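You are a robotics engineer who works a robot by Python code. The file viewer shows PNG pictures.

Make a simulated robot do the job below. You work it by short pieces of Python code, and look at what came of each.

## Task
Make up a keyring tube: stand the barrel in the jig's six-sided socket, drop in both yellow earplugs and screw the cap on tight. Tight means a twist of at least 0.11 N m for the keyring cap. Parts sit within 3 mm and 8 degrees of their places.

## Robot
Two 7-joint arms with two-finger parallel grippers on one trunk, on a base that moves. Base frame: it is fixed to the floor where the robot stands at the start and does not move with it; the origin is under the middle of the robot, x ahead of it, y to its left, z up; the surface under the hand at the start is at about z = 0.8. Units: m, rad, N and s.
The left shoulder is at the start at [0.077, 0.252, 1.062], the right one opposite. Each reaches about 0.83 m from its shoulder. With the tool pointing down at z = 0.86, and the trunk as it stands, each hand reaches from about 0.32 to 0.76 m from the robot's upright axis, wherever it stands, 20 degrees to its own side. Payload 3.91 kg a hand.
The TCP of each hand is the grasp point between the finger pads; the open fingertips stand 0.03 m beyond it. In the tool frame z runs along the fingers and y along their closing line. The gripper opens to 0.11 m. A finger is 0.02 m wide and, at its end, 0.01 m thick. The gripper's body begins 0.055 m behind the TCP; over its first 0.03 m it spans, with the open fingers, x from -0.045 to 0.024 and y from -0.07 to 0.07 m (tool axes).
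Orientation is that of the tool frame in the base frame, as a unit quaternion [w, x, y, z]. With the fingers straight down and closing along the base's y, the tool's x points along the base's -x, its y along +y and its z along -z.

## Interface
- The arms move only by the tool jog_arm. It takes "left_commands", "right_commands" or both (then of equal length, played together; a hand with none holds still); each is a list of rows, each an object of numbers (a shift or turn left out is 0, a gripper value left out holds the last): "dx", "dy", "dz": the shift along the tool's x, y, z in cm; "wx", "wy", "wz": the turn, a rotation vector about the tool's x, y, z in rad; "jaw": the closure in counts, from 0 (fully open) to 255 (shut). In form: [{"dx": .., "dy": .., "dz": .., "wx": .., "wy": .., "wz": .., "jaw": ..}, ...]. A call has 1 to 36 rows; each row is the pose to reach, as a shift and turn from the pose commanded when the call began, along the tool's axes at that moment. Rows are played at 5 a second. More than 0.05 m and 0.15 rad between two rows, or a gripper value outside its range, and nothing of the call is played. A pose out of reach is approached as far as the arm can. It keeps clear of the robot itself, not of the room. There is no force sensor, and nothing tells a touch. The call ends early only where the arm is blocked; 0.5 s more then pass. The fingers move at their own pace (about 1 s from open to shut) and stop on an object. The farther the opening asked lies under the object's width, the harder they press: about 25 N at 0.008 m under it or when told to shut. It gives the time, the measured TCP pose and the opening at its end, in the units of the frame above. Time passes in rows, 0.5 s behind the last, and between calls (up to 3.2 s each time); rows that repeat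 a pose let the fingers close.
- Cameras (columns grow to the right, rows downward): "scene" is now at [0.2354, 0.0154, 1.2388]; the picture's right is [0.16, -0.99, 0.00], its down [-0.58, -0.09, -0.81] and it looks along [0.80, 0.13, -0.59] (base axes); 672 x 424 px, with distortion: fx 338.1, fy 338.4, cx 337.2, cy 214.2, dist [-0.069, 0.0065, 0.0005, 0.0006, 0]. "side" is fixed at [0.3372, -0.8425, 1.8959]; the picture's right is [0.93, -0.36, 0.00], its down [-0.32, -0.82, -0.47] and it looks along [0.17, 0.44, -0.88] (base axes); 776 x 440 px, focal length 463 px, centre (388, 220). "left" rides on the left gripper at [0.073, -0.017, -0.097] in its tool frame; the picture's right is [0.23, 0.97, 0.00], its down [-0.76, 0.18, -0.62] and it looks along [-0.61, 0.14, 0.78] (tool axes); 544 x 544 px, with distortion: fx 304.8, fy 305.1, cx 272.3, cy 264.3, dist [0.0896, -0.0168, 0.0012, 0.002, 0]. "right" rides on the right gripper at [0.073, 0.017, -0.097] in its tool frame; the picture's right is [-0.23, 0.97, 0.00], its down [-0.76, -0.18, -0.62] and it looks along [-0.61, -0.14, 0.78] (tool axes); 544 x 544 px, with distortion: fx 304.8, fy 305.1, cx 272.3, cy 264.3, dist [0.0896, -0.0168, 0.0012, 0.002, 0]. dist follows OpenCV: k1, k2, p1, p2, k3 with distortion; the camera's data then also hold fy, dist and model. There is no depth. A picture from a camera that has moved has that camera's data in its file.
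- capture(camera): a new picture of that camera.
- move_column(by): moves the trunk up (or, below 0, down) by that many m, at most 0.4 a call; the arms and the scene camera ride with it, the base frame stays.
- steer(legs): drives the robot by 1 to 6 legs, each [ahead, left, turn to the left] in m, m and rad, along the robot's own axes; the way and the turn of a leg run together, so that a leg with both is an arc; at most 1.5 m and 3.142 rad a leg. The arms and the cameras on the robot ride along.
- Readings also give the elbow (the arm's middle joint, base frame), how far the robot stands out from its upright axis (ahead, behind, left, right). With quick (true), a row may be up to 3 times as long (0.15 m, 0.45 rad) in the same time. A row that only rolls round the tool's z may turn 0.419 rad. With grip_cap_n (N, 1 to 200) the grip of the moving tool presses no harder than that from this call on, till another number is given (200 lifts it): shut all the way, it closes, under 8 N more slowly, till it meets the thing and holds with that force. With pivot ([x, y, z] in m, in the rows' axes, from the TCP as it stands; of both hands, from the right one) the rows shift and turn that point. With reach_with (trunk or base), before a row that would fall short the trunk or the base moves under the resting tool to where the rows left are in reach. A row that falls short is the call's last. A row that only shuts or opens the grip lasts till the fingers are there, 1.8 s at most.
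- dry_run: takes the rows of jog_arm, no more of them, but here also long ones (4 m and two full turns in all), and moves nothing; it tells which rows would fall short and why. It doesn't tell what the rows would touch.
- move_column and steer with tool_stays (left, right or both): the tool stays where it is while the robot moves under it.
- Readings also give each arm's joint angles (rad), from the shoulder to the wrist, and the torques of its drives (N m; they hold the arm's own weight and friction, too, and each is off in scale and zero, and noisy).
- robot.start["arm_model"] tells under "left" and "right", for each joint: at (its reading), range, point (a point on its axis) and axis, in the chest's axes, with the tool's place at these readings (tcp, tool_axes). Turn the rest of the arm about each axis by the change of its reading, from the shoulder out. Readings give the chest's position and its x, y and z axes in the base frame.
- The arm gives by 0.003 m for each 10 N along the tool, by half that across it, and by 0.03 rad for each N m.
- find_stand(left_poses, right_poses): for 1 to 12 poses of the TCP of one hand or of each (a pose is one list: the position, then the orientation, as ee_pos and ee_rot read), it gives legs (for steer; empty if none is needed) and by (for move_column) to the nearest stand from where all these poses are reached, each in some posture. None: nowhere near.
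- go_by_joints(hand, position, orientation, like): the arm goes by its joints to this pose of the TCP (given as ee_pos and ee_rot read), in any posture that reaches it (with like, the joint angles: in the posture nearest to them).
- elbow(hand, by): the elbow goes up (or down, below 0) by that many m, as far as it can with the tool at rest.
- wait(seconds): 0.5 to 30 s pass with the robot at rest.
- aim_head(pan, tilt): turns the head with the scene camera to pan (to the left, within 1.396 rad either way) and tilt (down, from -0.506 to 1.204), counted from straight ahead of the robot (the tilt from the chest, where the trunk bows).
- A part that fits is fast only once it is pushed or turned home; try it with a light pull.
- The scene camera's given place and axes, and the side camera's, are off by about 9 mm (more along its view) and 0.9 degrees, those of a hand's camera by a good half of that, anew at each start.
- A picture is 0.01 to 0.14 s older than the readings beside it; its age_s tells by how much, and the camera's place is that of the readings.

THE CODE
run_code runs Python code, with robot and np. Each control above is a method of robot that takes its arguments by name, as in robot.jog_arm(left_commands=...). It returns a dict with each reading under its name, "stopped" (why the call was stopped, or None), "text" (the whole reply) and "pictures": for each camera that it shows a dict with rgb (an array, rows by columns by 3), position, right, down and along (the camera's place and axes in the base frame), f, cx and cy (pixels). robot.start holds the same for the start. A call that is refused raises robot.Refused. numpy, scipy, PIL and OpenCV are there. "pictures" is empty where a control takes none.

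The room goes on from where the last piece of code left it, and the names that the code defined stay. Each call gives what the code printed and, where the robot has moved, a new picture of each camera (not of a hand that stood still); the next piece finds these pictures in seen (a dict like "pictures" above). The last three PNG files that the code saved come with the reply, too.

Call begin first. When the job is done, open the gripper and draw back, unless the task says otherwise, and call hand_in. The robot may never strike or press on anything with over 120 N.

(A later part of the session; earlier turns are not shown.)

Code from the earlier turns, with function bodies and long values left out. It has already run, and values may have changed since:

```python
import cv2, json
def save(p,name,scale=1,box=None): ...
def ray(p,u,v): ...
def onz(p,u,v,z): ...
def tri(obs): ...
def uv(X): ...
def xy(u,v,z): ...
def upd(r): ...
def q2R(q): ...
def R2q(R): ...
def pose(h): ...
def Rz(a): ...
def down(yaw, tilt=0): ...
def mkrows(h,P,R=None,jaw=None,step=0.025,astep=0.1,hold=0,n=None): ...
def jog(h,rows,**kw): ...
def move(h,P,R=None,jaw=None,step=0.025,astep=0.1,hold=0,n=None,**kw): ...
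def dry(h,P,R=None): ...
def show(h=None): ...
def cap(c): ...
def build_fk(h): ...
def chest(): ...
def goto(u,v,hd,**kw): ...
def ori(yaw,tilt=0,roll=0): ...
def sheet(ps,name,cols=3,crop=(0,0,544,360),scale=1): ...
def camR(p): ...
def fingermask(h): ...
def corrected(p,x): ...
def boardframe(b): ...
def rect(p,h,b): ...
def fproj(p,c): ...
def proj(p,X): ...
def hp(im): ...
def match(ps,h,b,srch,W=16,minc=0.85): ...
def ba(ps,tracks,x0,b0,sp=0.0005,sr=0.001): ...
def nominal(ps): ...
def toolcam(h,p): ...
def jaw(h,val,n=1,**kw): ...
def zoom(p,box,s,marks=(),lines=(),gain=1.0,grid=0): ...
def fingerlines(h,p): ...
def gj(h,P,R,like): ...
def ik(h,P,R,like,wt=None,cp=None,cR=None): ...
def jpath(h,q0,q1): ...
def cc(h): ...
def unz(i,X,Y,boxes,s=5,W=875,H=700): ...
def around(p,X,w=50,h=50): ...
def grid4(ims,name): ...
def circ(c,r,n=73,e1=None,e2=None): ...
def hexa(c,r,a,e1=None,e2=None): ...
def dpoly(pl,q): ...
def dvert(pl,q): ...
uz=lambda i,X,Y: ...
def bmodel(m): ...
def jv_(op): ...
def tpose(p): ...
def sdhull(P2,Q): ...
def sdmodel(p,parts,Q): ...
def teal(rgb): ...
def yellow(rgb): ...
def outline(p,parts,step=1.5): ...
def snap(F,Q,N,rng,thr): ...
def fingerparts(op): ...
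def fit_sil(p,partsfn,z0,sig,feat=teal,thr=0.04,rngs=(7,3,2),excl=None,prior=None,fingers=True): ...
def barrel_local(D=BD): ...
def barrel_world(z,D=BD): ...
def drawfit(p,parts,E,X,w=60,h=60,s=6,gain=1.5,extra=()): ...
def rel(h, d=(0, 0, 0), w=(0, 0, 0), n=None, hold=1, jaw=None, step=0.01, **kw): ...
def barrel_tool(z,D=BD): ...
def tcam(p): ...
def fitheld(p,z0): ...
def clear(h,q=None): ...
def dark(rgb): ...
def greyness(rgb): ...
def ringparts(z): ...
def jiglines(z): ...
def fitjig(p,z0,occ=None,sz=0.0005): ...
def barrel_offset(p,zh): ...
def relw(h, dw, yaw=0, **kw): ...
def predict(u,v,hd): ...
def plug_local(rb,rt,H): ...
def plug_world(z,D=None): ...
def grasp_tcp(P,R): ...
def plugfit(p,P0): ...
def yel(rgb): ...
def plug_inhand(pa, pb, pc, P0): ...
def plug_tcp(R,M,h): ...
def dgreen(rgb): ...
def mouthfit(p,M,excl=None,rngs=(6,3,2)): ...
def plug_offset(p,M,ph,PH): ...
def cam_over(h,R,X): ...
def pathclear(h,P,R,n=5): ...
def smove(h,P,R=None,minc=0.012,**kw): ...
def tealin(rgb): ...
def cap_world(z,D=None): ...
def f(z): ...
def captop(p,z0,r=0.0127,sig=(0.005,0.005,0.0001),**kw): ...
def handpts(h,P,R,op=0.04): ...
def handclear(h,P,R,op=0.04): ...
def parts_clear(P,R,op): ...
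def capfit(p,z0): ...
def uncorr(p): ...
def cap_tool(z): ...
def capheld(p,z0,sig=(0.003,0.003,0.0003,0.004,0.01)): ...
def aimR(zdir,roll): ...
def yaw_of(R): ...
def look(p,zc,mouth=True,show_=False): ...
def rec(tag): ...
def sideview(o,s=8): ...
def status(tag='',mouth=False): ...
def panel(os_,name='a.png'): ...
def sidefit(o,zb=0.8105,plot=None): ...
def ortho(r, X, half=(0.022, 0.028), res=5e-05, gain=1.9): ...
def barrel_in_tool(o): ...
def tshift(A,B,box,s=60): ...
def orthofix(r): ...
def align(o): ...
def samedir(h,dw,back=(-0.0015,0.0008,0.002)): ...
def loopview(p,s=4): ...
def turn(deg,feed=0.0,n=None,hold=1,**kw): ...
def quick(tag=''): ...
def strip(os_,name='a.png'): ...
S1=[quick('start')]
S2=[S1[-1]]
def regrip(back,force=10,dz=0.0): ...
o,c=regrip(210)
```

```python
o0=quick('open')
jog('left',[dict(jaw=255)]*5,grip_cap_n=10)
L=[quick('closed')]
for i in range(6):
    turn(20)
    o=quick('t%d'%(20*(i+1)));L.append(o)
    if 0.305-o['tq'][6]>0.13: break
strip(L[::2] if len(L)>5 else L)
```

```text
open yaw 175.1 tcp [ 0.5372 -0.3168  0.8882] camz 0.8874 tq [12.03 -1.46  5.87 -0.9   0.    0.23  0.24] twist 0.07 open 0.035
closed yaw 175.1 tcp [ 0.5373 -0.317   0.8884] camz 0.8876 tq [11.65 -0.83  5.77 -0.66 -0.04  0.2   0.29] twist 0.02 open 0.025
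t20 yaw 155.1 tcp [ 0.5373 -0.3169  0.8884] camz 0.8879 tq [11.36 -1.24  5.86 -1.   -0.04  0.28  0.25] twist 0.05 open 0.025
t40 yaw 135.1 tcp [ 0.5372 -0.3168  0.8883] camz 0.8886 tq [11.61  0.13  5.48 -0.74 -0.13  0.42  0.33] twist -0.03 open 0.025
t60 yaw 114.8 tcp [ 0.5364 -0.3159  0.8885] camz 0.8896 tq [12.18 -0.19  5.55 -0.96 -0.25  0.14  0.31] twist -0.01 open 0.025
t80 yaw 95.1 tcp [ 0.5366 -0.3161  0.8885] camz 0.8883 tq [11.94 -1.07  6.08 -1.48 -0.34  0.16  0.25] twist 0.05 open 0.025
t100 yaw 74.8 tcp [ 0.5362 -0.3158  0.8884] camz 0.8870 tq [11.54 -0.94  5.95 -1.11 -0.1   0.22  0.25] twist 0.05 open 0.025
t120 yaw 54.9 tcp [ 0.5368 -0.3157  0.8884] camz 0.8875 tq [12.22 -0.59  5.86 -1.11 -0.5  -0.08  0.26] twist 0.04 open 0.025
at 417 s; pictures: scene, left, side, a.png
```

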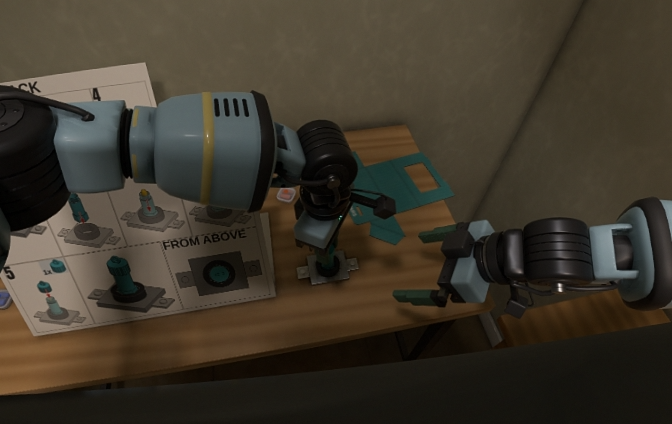

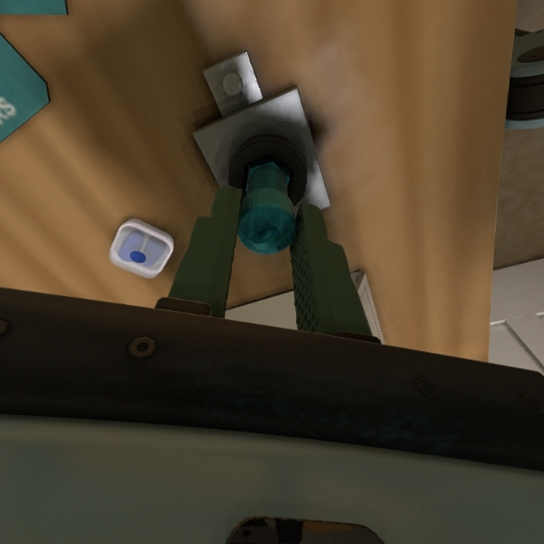

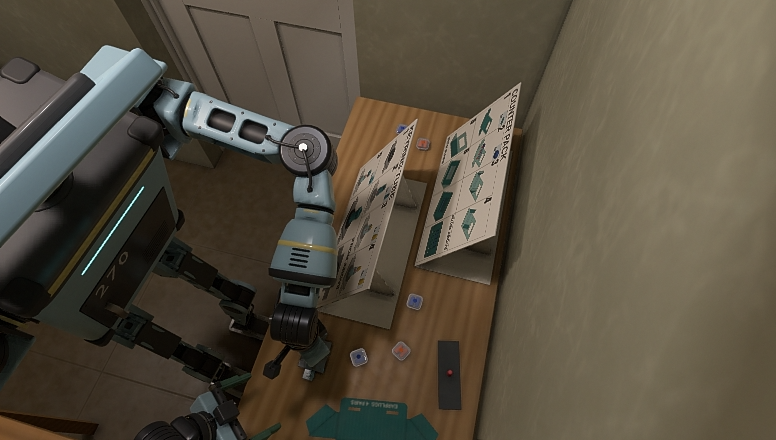

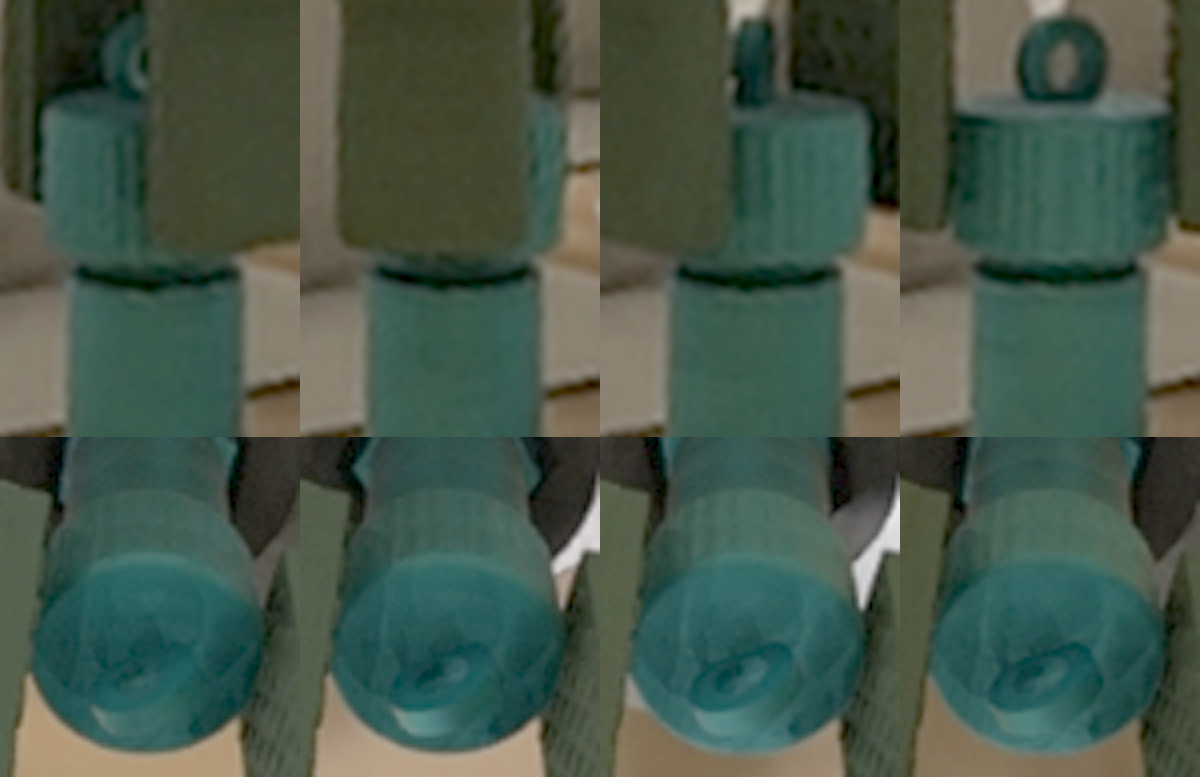

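```python
L2=[L[-1]]
for i in range(4):
    turn(22,feed=0.00015)
    o=quick('t%d'%(120+22*(i+1)));L2.append(o)
    if 0.305-o['tq'][6]>0.14: break
strip(L2)
```

```text
t142 yaw 32.8 tcp [ 0.5382 -0.3152  0.8887] camz 0.8879 tq [12.16 -0.54  5.73 -0.64 -0.19  0.05  0.26] twist 0.04 open 0.025
t164 yaw 11.1 tcp [ 0.5379 -0.3153  0.8886] camz 0.8882 tq [11.94 -0.67  5.81 -0.37 -0.03  0.19  0.23] twist 0.07 open 0.025
t186 yaw -10.6 tcp [ 0.5377 -0.3153  0.8885] camz 0.8882 tq [11.33 -0.64  5.92 -0.63 -0.11  0.18  0.24] twist 0.07 open 0.025
t208 yaw -32.8 tcp [ 0.5377 -0.3152  0.8885] camz 0.8880 tq [11.44 -0.79  5.91 -0.63 -0.05  0.18  0.24] twist 0.07 open 0.025
at 422 s; pictures: scene, left, side, a.png
```

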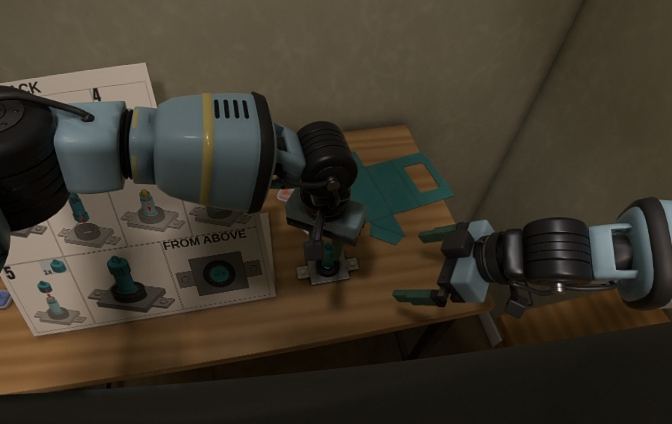

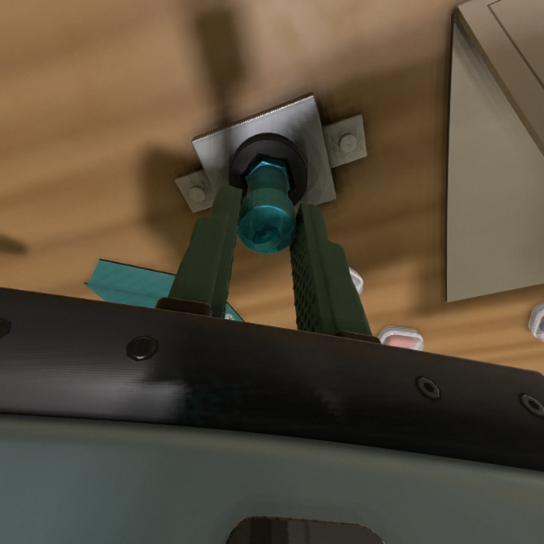

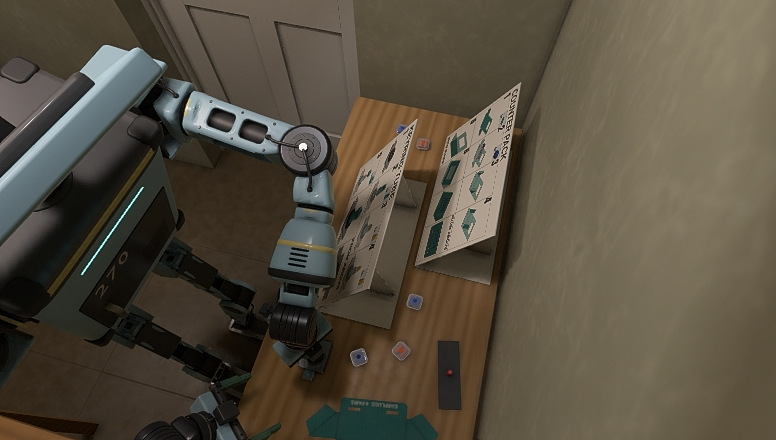

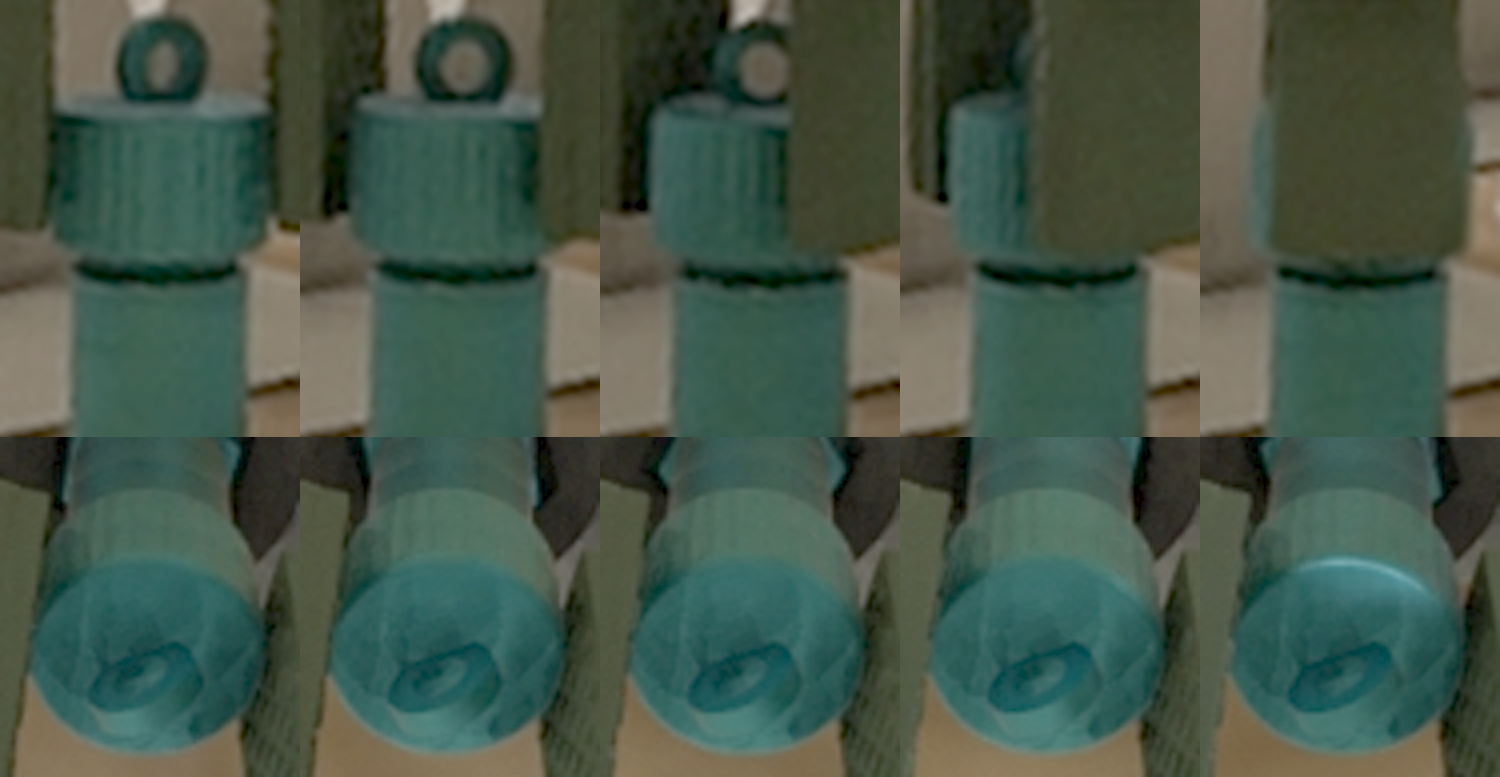

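```python
o1,c1=regrip(208)
A=orthofix(o0['r']);B=orthofix(o1['r'])
print(A.shape)
save(np.hstack([A,B]),'b.png')
```

```text
open yaw 175.0 tcp [ 0.5384 -0.3163  0.8892] camz 0.8890 tq [11.32 -1.51  5.68 -0.67 -0.11  0.13  0.31] twist -0.01 open 0.0349
  cap top in tool [-1.  -0.1 19.5] 112 0.25008818653995285
(1120, 880, 3)
at 427 s; pictures: scene, left, side, b.png
```

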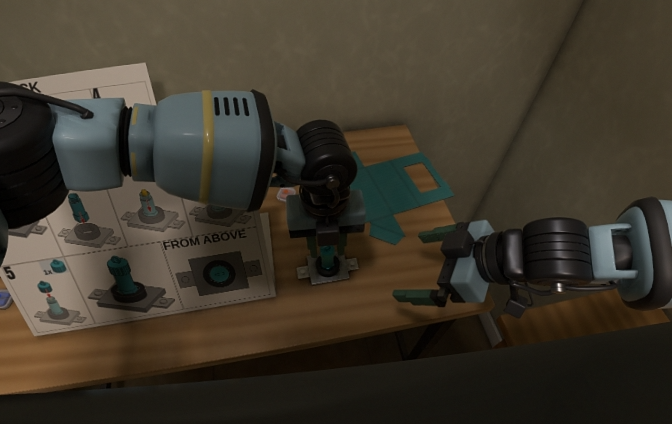

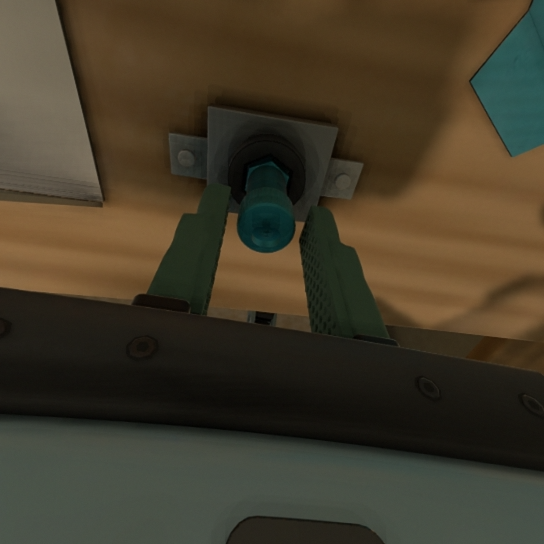

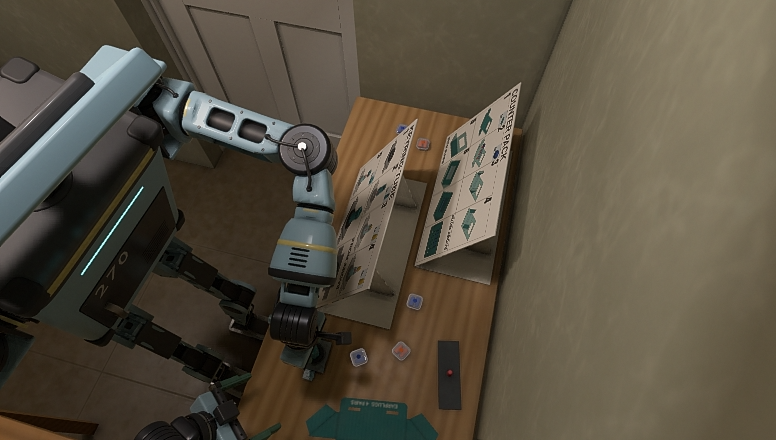

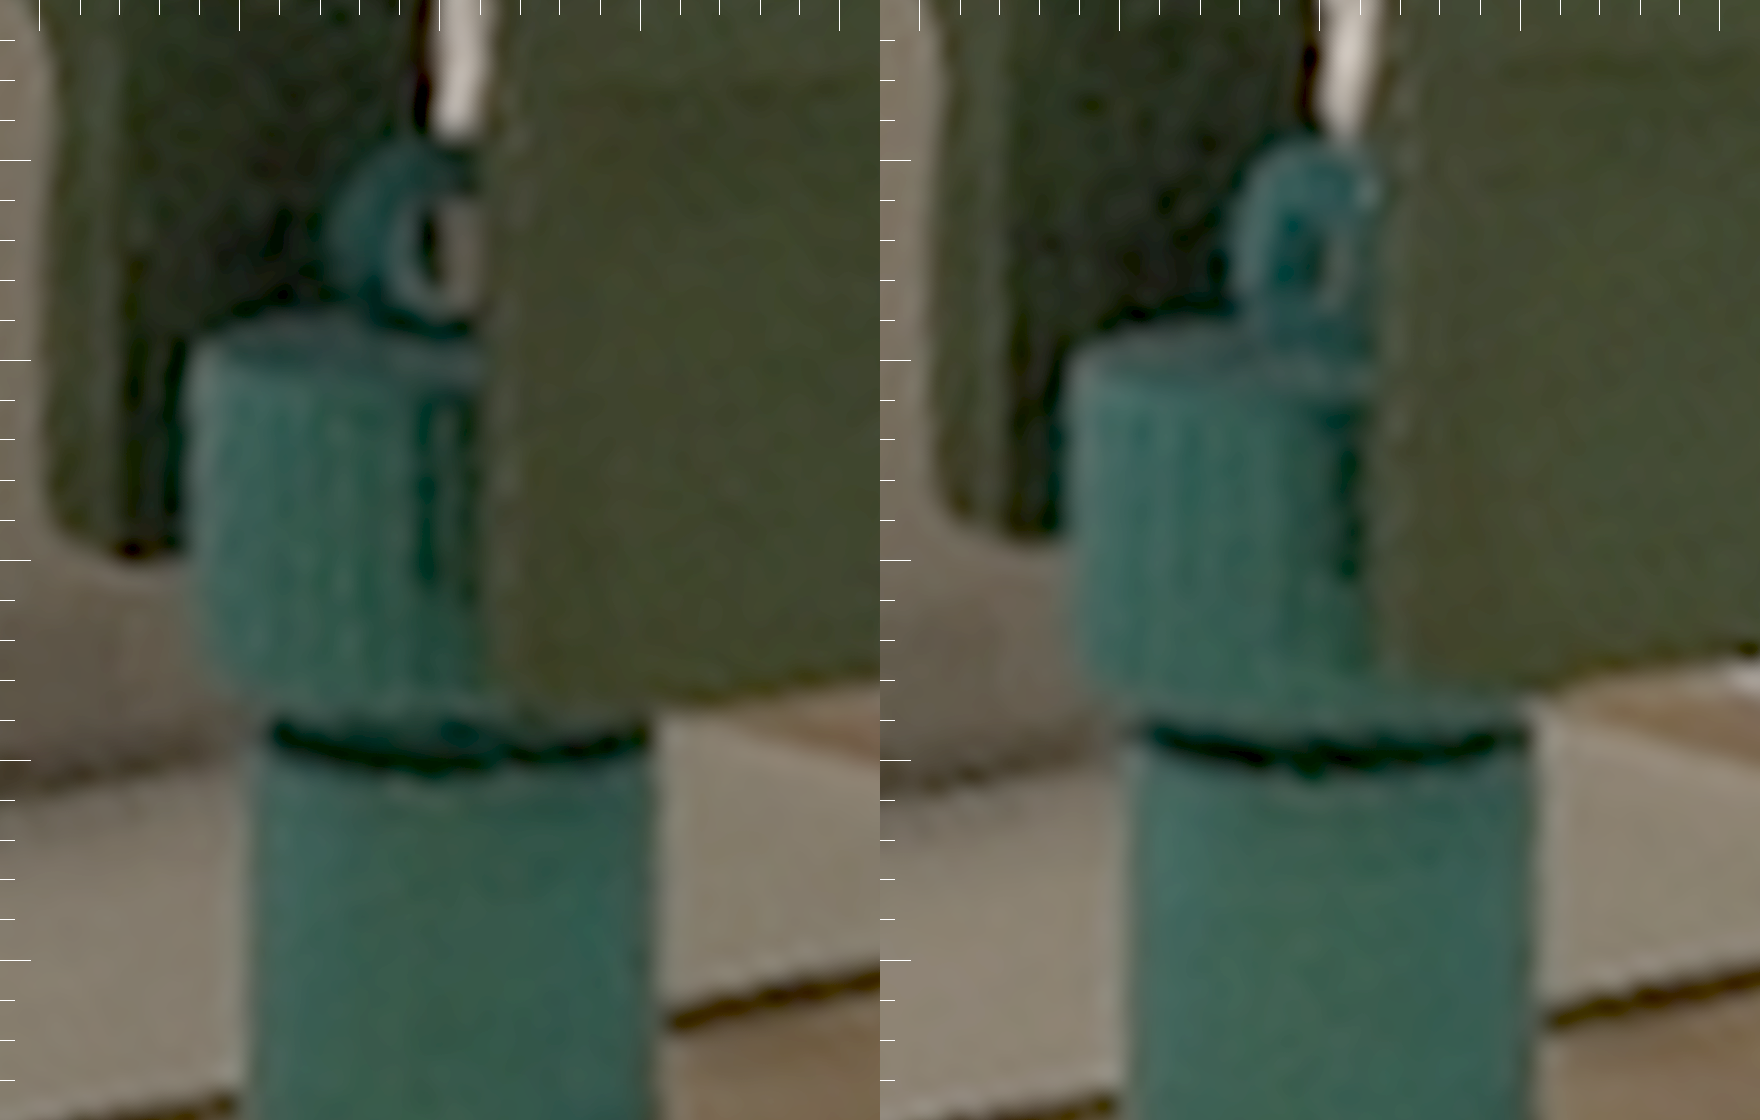

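```python
rel('left',(-0.0005,0,0.0015),(0,0,0),n=1,hold=1)
jog('left',[dict(jaw=255)]*5,grip_cap_n=10)
L=[quick('closed')]
for i in range(10):
    turn(21,feed=0.00006)
    o=quick('t%d'%(21*(i+1)));L.append(o)
    if 0.305-o['tq'][6]>0.13: break
idx=np.unique(np.linspace(0,len(L)-1,6).round().astype(int))
strip([L[i] for i in idx])
```

```text
closed yaw 174.9 tcp [ 0.5373 -0.3149  0.8873] camz 0.8865 tq [11.65 -0.8   5.79 -0.75 -0.02  0.19  0.28] twist 0.02 open 0.0247
t21 yaw 154.0 tcp [ 0.537  -0.315   0.8873] camz 0.8870 tq [11.46 -1.42  6.   -0.87  0.02  0.24  0.25] twist 0.05 open 0.0247
t42 yaw 133.1 tcp [ 0.537  -0.3151  0.8872] camz 0.8874 tq [11.3  -1.44  5.96 -0.86 -0.07  0.2   0.24] twist 0.07 open 0.0247
t63 yaw 111.8 tcp [ 0.537  -0.3151  0.8872] camz 0.8876 tq [11.85 -1.43  5.54 -0.73  0.03  0.22  0.25] twist 0.05 open 0.0247
t84 yaw 90.9 tcp [ 0.5369 -0.3152  0.8871] camz 0.8872 tq [11.48 -1.35  5.82 -0.87 -0.07  0.19  0.24] twist 0.07 open 0.0247
t105 yaw 70.1 tcp [ 0.5365 -0.3166  0.8867] camz 0.8874 tq [11.92 -0.97  5.78 -0.37 -0.01  0.2   0.27] twist 0.03 open 0.0247
t126 yaw 48.8 tcp [ 0.5364 -0.3165  0.8867] camz 0.8867 tq [11.9  -1.42  5.52 -0.82  0.    0.21  0.24] twist 0.07 open 0.0247
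t147 yaw 27.9 tcp [ 0.5364 -0.3163  0.8866] camz 0.8860 tq [11.59 -1.1   5.82 -0.68 -0.08  0.25  0.24] twist 0.07 open 0.0247
t168 yaw 6.9 tcp [ 0.5366 -0.3163  0.8866] camz 0.8860 tq [11.29 -0.98  5.84 -0.71 -0.07  0.2   0.23] twist 0.07 open 0.0247
t189 yaw -13.6 tcp [ 0.5366 -0.3164  0.8866] camz 0.8875 tq [11.88 -2.09  5.99 -0.64  0.11 -0.06  0.26] twist 0.04 open 0.0247
t210 yaw -35.1 tcp [ 0.5365 -0.3162  0.8865] camz 0.8861 tq [11.93 -0.77  5.81 -0.35 -0.02  0.15  0.26] twist 0.04 open 0.0247
at 441 s; pictures: scene, left, side, a.png
```

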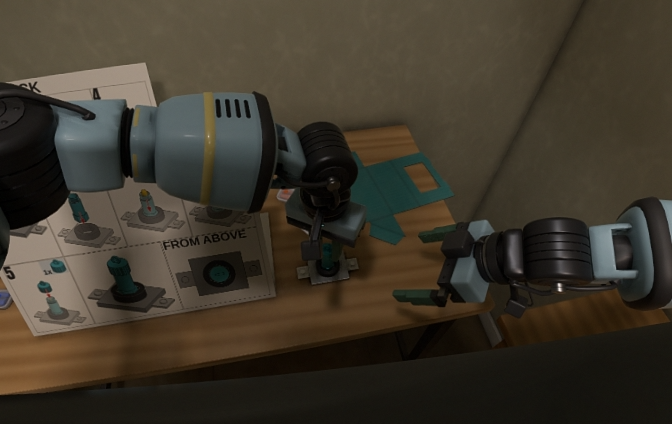

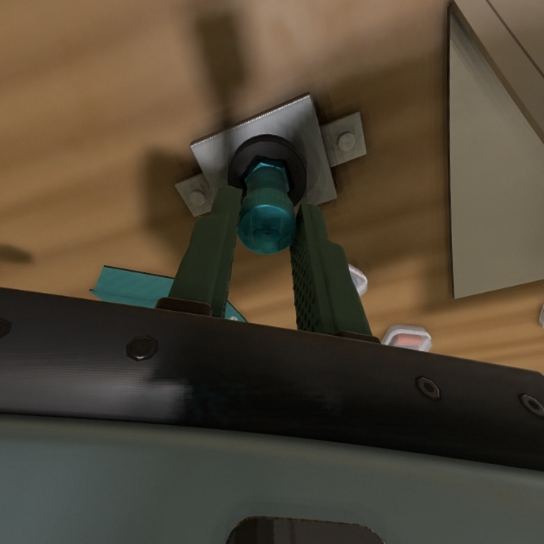

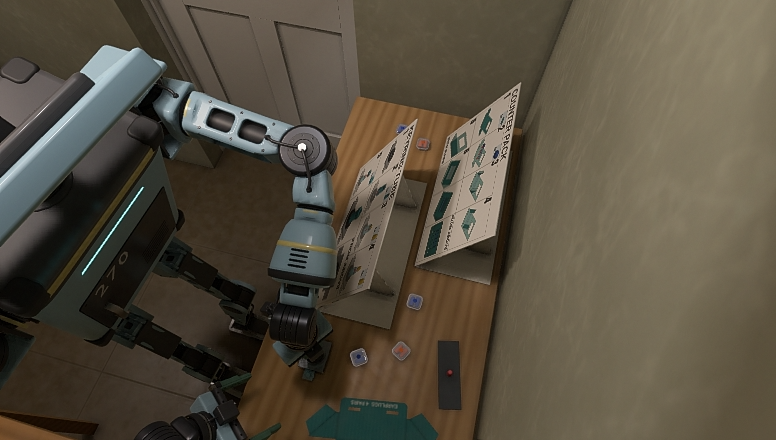

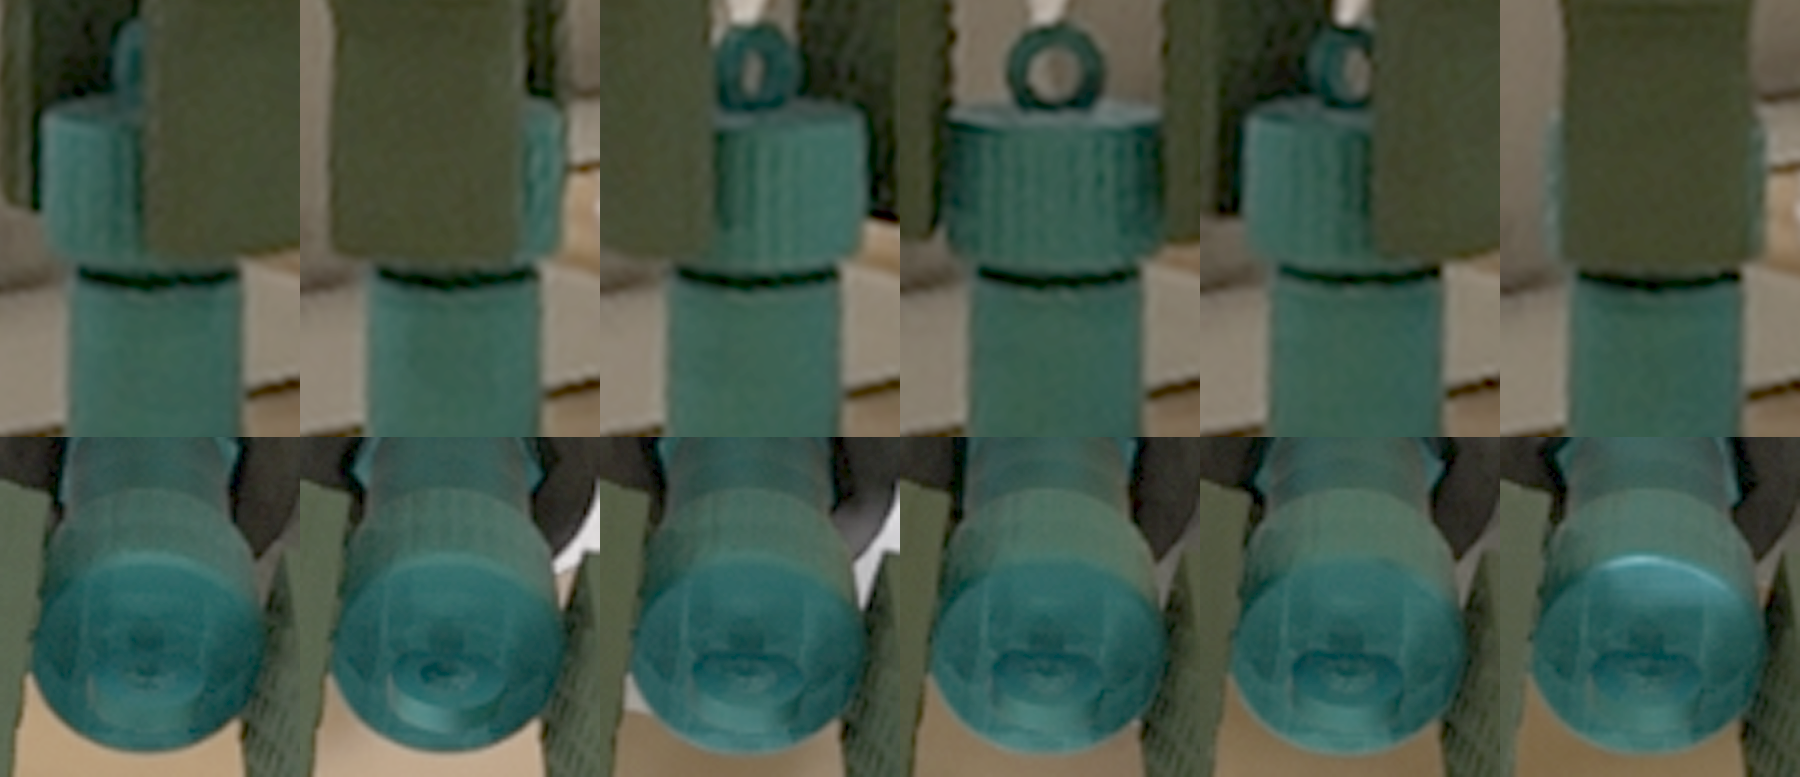

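```python
o2,c2=regrip(210)
save(np.hstack([orthofix(o['r'])[:,100:700] for o in (o0,o1,o2)]),'b.png')
```

```text
open yaw 175.2 tcp [ 0.5367 -0.3168  0.8872] camz 0.8877 tq [11.44 -1.13  5.63 -0.78 -0.06  0.22  0.33] twist -0.03 open 0.0353
  cap top in tool [-0.1 -0.6 18.1] 115 0.24717321625404323
at 446 s; pictures: scene, left, side, b.png
```

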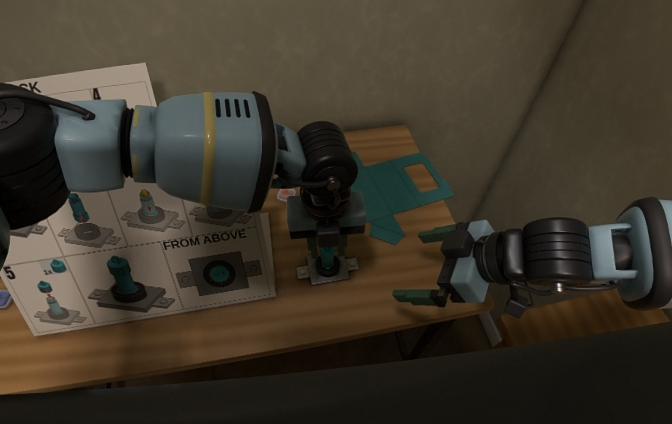

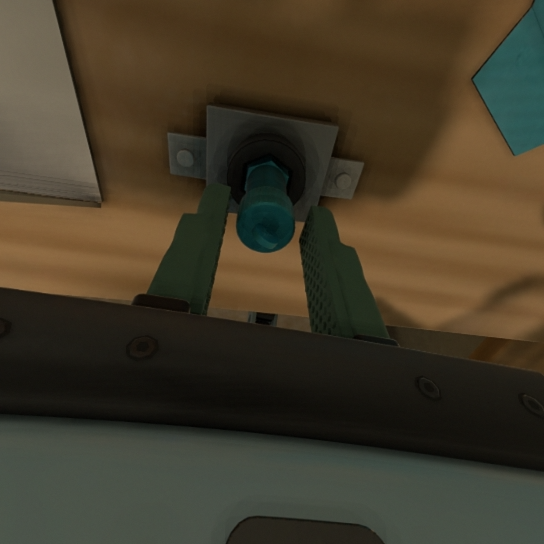

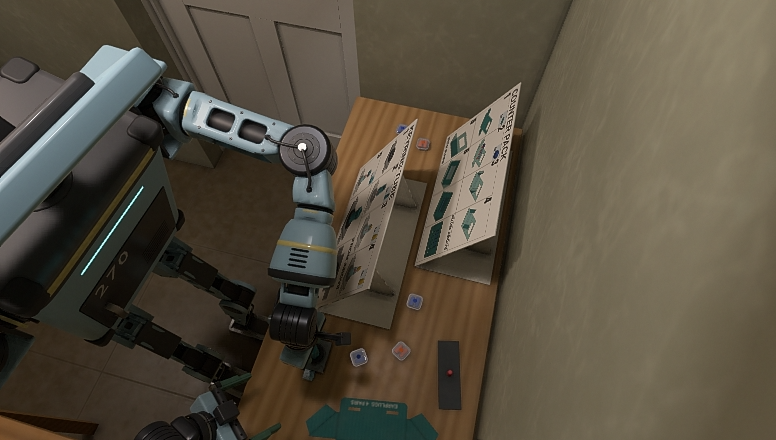

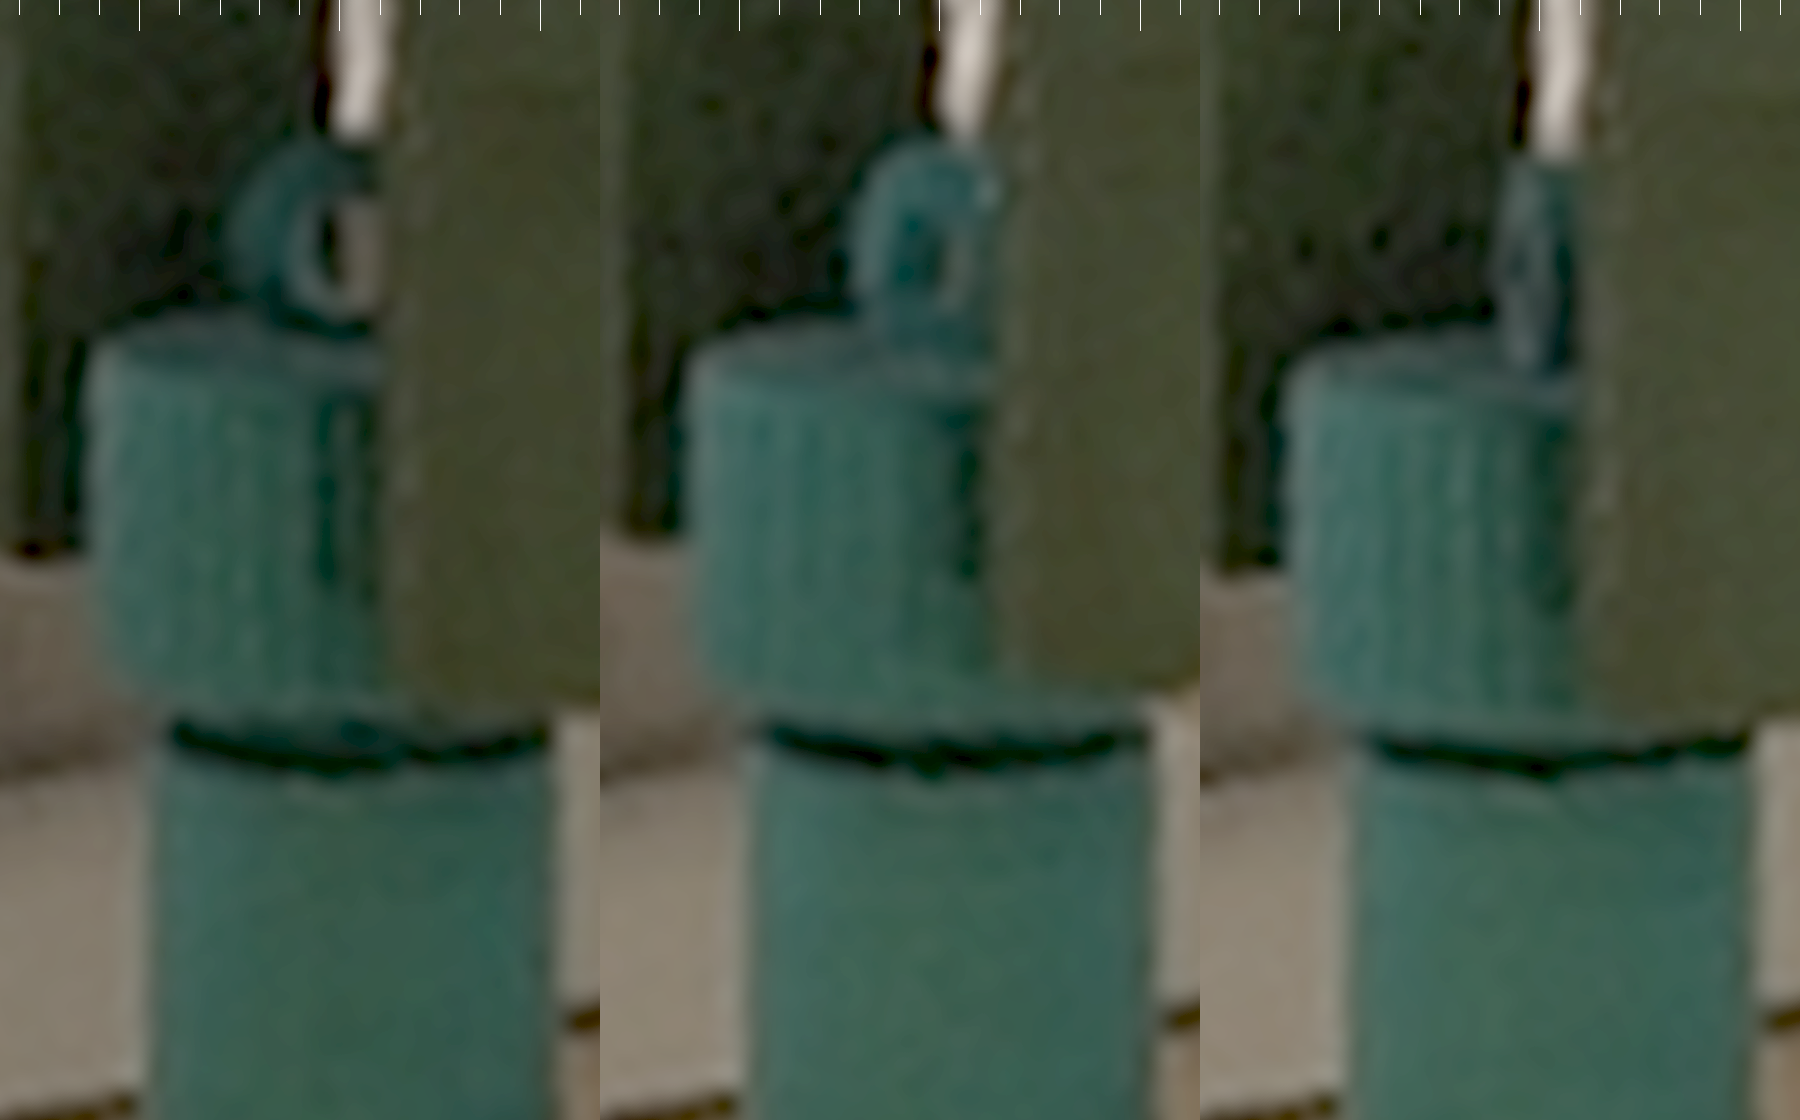

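```python
rel('left',(0,0,0.0005),(0,0,0),n=1,hold=1)
jog('left',[dict(jaw=255)]*5,grip_cap_n=10)
L=[quick('closed')]
for i in range(14):
    turn(15,feed=0.00004)
    o=quick('t%d'%(15*(i+1)));L.append(o)
    if 0.305-o['tq'][6]>0.12: break
idx=np.unique(np.linspace(0,len(L)-1,6).round().astype(int))
strip([L[i] for i in idx])
```

```text
closed yaw 175.1 tcp [ 0.5357 -0.3153  0.8872] camz 0.8870 tq [11.72 -1.14  5.82 -0.64 -0.04  0.17  0.3 ] twist 0.01 open 0.0251
t15 yaw 160.0 tcp [ 0.5358 -0.3155  0.8871] camz 0.8869 tq [11.28 -1.42  5.18 -0.63 -0.05  0.16  0.26] twist 0.04 open 0.0251
t30 yaw 145.3 tcp [ 0.5358 -0.3157  0.887 ] camz 0.8872 tq [10.73 -1.33  5.28 -0.7  -0.1   0.15  0.26] twist 0.04 open 0.0251
t45 yaw 130.3 tcp [ 0.5355 -0.3155  0.887 ] camz 0.8877 tq [11.24 -1.11  5.86 -0.61 -0.06  0.18  0.24] twist 0.07 open 0.0251
t60 yaw 115.1 tcp [ 0.5355 -0.3158  0.8869] camz 0.8880 tq [11.86 -0.59  5.55 -0.34  0.    0.15  0.25] twist 0.05 open 0.0251
t75 yaw 99.8 tcp [ 0.536  -0.3156  0.887 ] camz 0.8872 tq [11.47 -1.29  5.88 -0.75 -0.06  0.17  0.24] twist 0.07 open 0.0251
t90 yaw 85.0 tcp [ 0.5354 -0.3157  0.8869] camz 0.8868 tq [11.48 -0.95  5.55  0.28  0.27  0.18  0.24] twist 0.07 open 0.0251
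t105 yaw 70.0 tcp [ 0.5354 -0.3157  0.8869] camz 0.8874 tq [11.09 -1.96  5.54  0.34  0.4   0.29  0.23] twist 0.07 open 0.0251
t120 yaw 54.9 tcp [ 0.5357 -0.3158  0.8869] camz 0.8857 tq [11.13 -1.66  5.91 -0.52  0.22  0.27  0.29] twist 0.02 open 0.0251
t135 yaw 40.0 tcp [ 0.5355 -0.3157  0.8868] camz 0.8868 tq [11.75 -0.88  5.64 -0.43 -0.09  0.19  0.28] twist 0.02 open 0.0251
t150 yaw 25.1 tcp [ 0.5355 -0.3157  0.8868] camz 0.8864 tq [11.37 -1.25  5.83 -0.78 -0.06  0.18  0.25] twist 0.05 open 0.0251
t165 yaw 10.0 tcp [ 0.5356 -0.3158  0.8867] camz 0.8871 tq [11.43 -1.43  5.89 -0.82 -0.06  0.19  0.24] twist 0.07 open 0.0251
t180 yaw -4.9 tcp [ 0.5357 -0.3153  0.8867] camz 0.8867 tq [11.38 -1.12  6.15 -0.31  0.    0.04  0.23] twist 0.07 open 0.0251
t195 yaw -20.0 tcp [ 0.5357 -0.3158  0.8871] camz 0.8865 tq [11.95 -0.94  6.01 -0.33  0.01  0.06  0.32] twist -0.02 open 0.0251
t210 yaw -35.0 tcp [ 0.5357 -0.3154  0.8869] camz 0.8864 tq [11.98 -1.57  5.62 -0.78  0.01  0.2   0.32] twist -0.02 open 0.0251
at 462 s; pictures: scene, left, side, a.png
```

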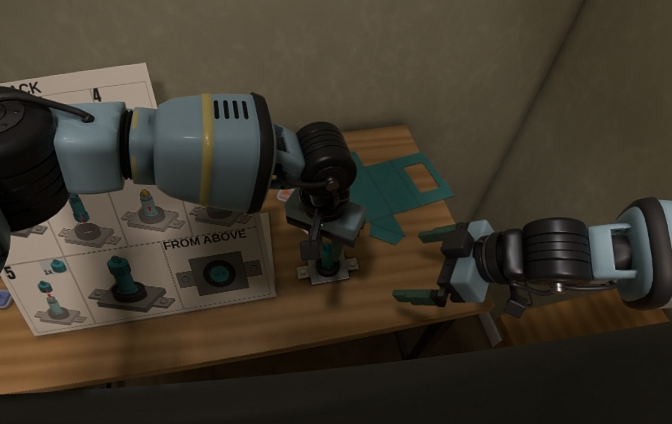

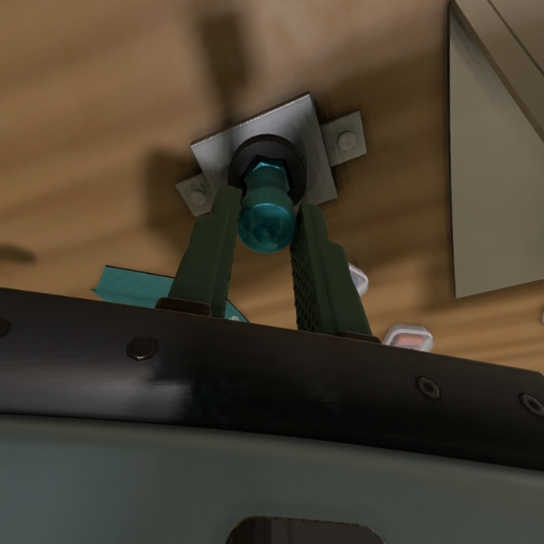

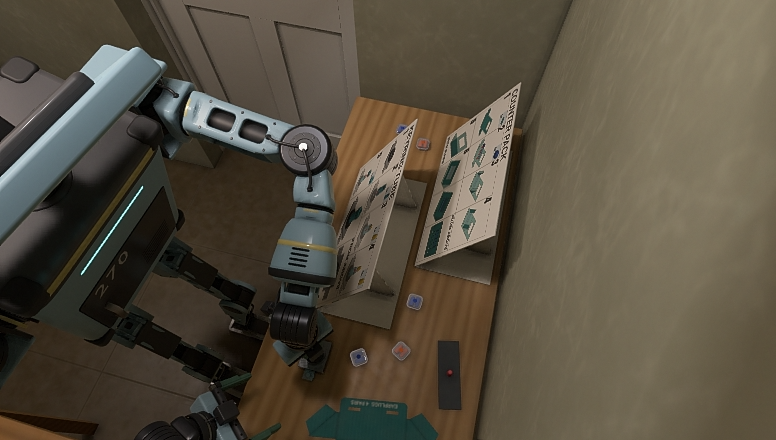

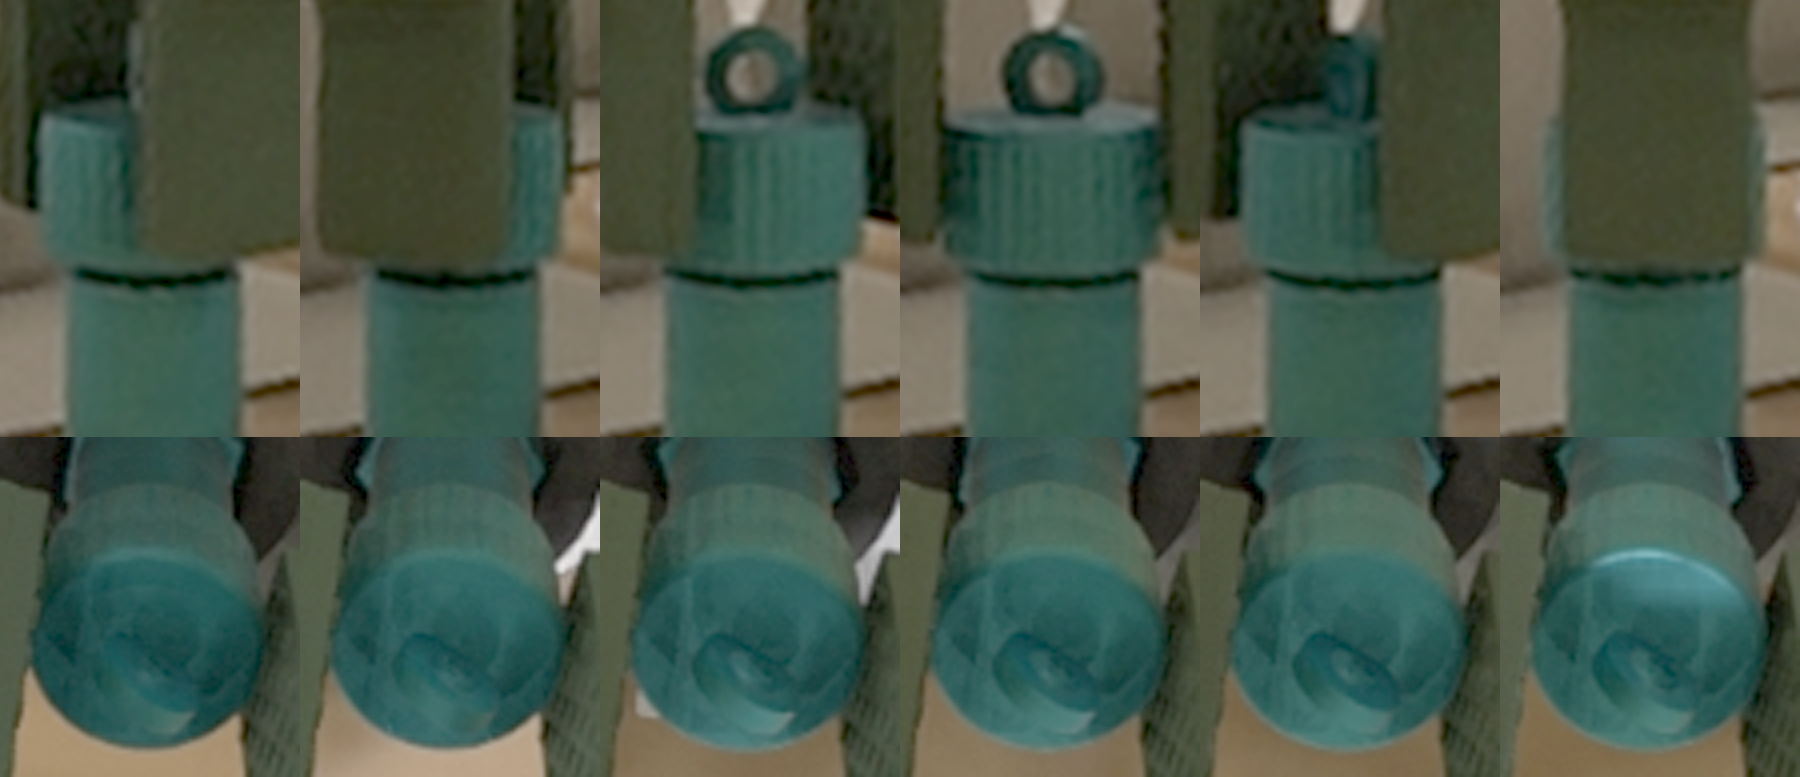

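```python
o3,c3=regrip(210)
save(np.hstack([orthofix(o['r'])[:,100:700] for o in (o1,o2,o3)]),'b.png')
rel('left',(0,0,0.001),(0,0,0),n=1,hold=1)
jog('left',[dict(jaw=255)]*5,grip_cap_n=10)
L=[quick('closed')]
for i in range(14):
    turn(15,feed=0.00004)
    o=quick('t%d'%(15*(i+1)));L.append(o)
    if o['tq'][6]<0.19: break
idx=np.unique(np.linspace(0,len(L)-1,6).round().astype(int))
strip([L[i] for i in idx])
```

```text
open yaw 174.9 tcp [ 0.5367 -0.3169  0.8885] camz 0.8881 tq [11.83 -1.44  5.67 -0.74 -0.06  0.17  0.26] twist 0.04 open 0.0352
  cap top in tool [ 0.  -0.6 18.7] 114 0.24027816771488247
closed yaw 174.9 tcp [ 0.5382 -0.3162  0.885 ] camz 0.8870 tq [11.65 -0.72  5.76 -0.73 -0.05  0.19  0.3 ] twist 0.01 open 0.025
t15 yaw 159.8 tcp [ 0.5383 -0.3163  0.885 ] camz 0.8873 tq [11.46 -0.9   5.93 -0.83 -0.09  0.2   0.24] twist 0.07 open 0.025
t30 yaw 145.2 tcp [ 0.5379 -0.3163  0.8849] camz 0.8869 tq [11.46 -1.39  5.99 -0.88 -0.04  0.25  0.26] twist 0.04 open 0.025
t45 yaw 129.8 tcp [ 0.5379 -0.3164  0.8851] camz 0.8872 tq [11.5  -1.03  6.01 -0.76 -0.03  0.2   0.24] twist 0.07 open 0.025
t60 yaw 114.9 tcp [ 0.5371 -0.3155  0.8871] camz 0.8874 tq [11.5  -0.79  6.03 -1.11 -0.07  0.25  0.3 ] twist 0.01 open 0.025
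t75 yaw 100.1 tcp [ 0.5371 -0.3155  0.887 ] camz 0.8875 tq [11.4  -1.39  5.92 -0.98 -0.05  0.17  0.23] twist 0.07 open 0.025
t90 yaw 85.1 tcp [ 0.5371 -0.3156  0.887 ] camz 0.8878 tq [11.39 -1.52  5.85 -0.96 -0.02  0.17  0.24] twist 0.07 open 0.025
t105 yaw 70.0 tcp [ 0.537  -0.3153  0.8869] camz 0.8862 tq [12.   -1.51  5.58 -0.8   0.05  0.19  0.23] twist 0.07 open 0.025
t120 yaw 55.0 tcp [ 0.537  -0.3155  0.8868] camz 0.8854 tq [12.4  -1.02  5.92 -1.08 -0.34  0.03  0.32] twist -0.02 open 0.025
t135 yaw 40.0 tcp [ 0.5375 -0.3151  0.8868] camz 0.8878 tq [12.11 -0.46  6.02 -0.48 -0.1   0.2   0.24] twist 0.07 open 0.025
t150 yaw 25.1 tcp [ 0.5374 -0.3152  0.8867] camz 0.8874 tq [11.47 -0.85  5.95 -0.79 -0.09  0.17  0.25] twist 0.05 open 0.025
t165 yaw 9.9 tcp [ 0.5373 -0.3151  0.8867] camz 0.8879 tq [11.45 -0.85  5.98 -0.76 -0.05  0.17  0.24] twist 0.07 open 0.025
t180 yaw -4.9 tcp [ 0.5373 -0.3152  0.8866] camz 0.8878 tq [11.49 -0.8   5.84 -0.56 -0.06  0.16  0.26] twist 0.04 open 0.025
t195 yaw -19.9 tcp [ 0.5367 -0.3157  0.8871] camz 0.8868 tq [12.   -0.71  5.93 -0.3   0.    0.13  0.23] twist 0.07 open 0.025
t210 yaw -35.1 tcp [ 0.5366 -0.316   0.8871] camz 0.8860 tq [11.4  -1.52  5.97 -0.69 -0.04  0.15  0.24] twist 0.07 open 0.025
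at 483 s; pictures: scene, side, b.png, a.png
```

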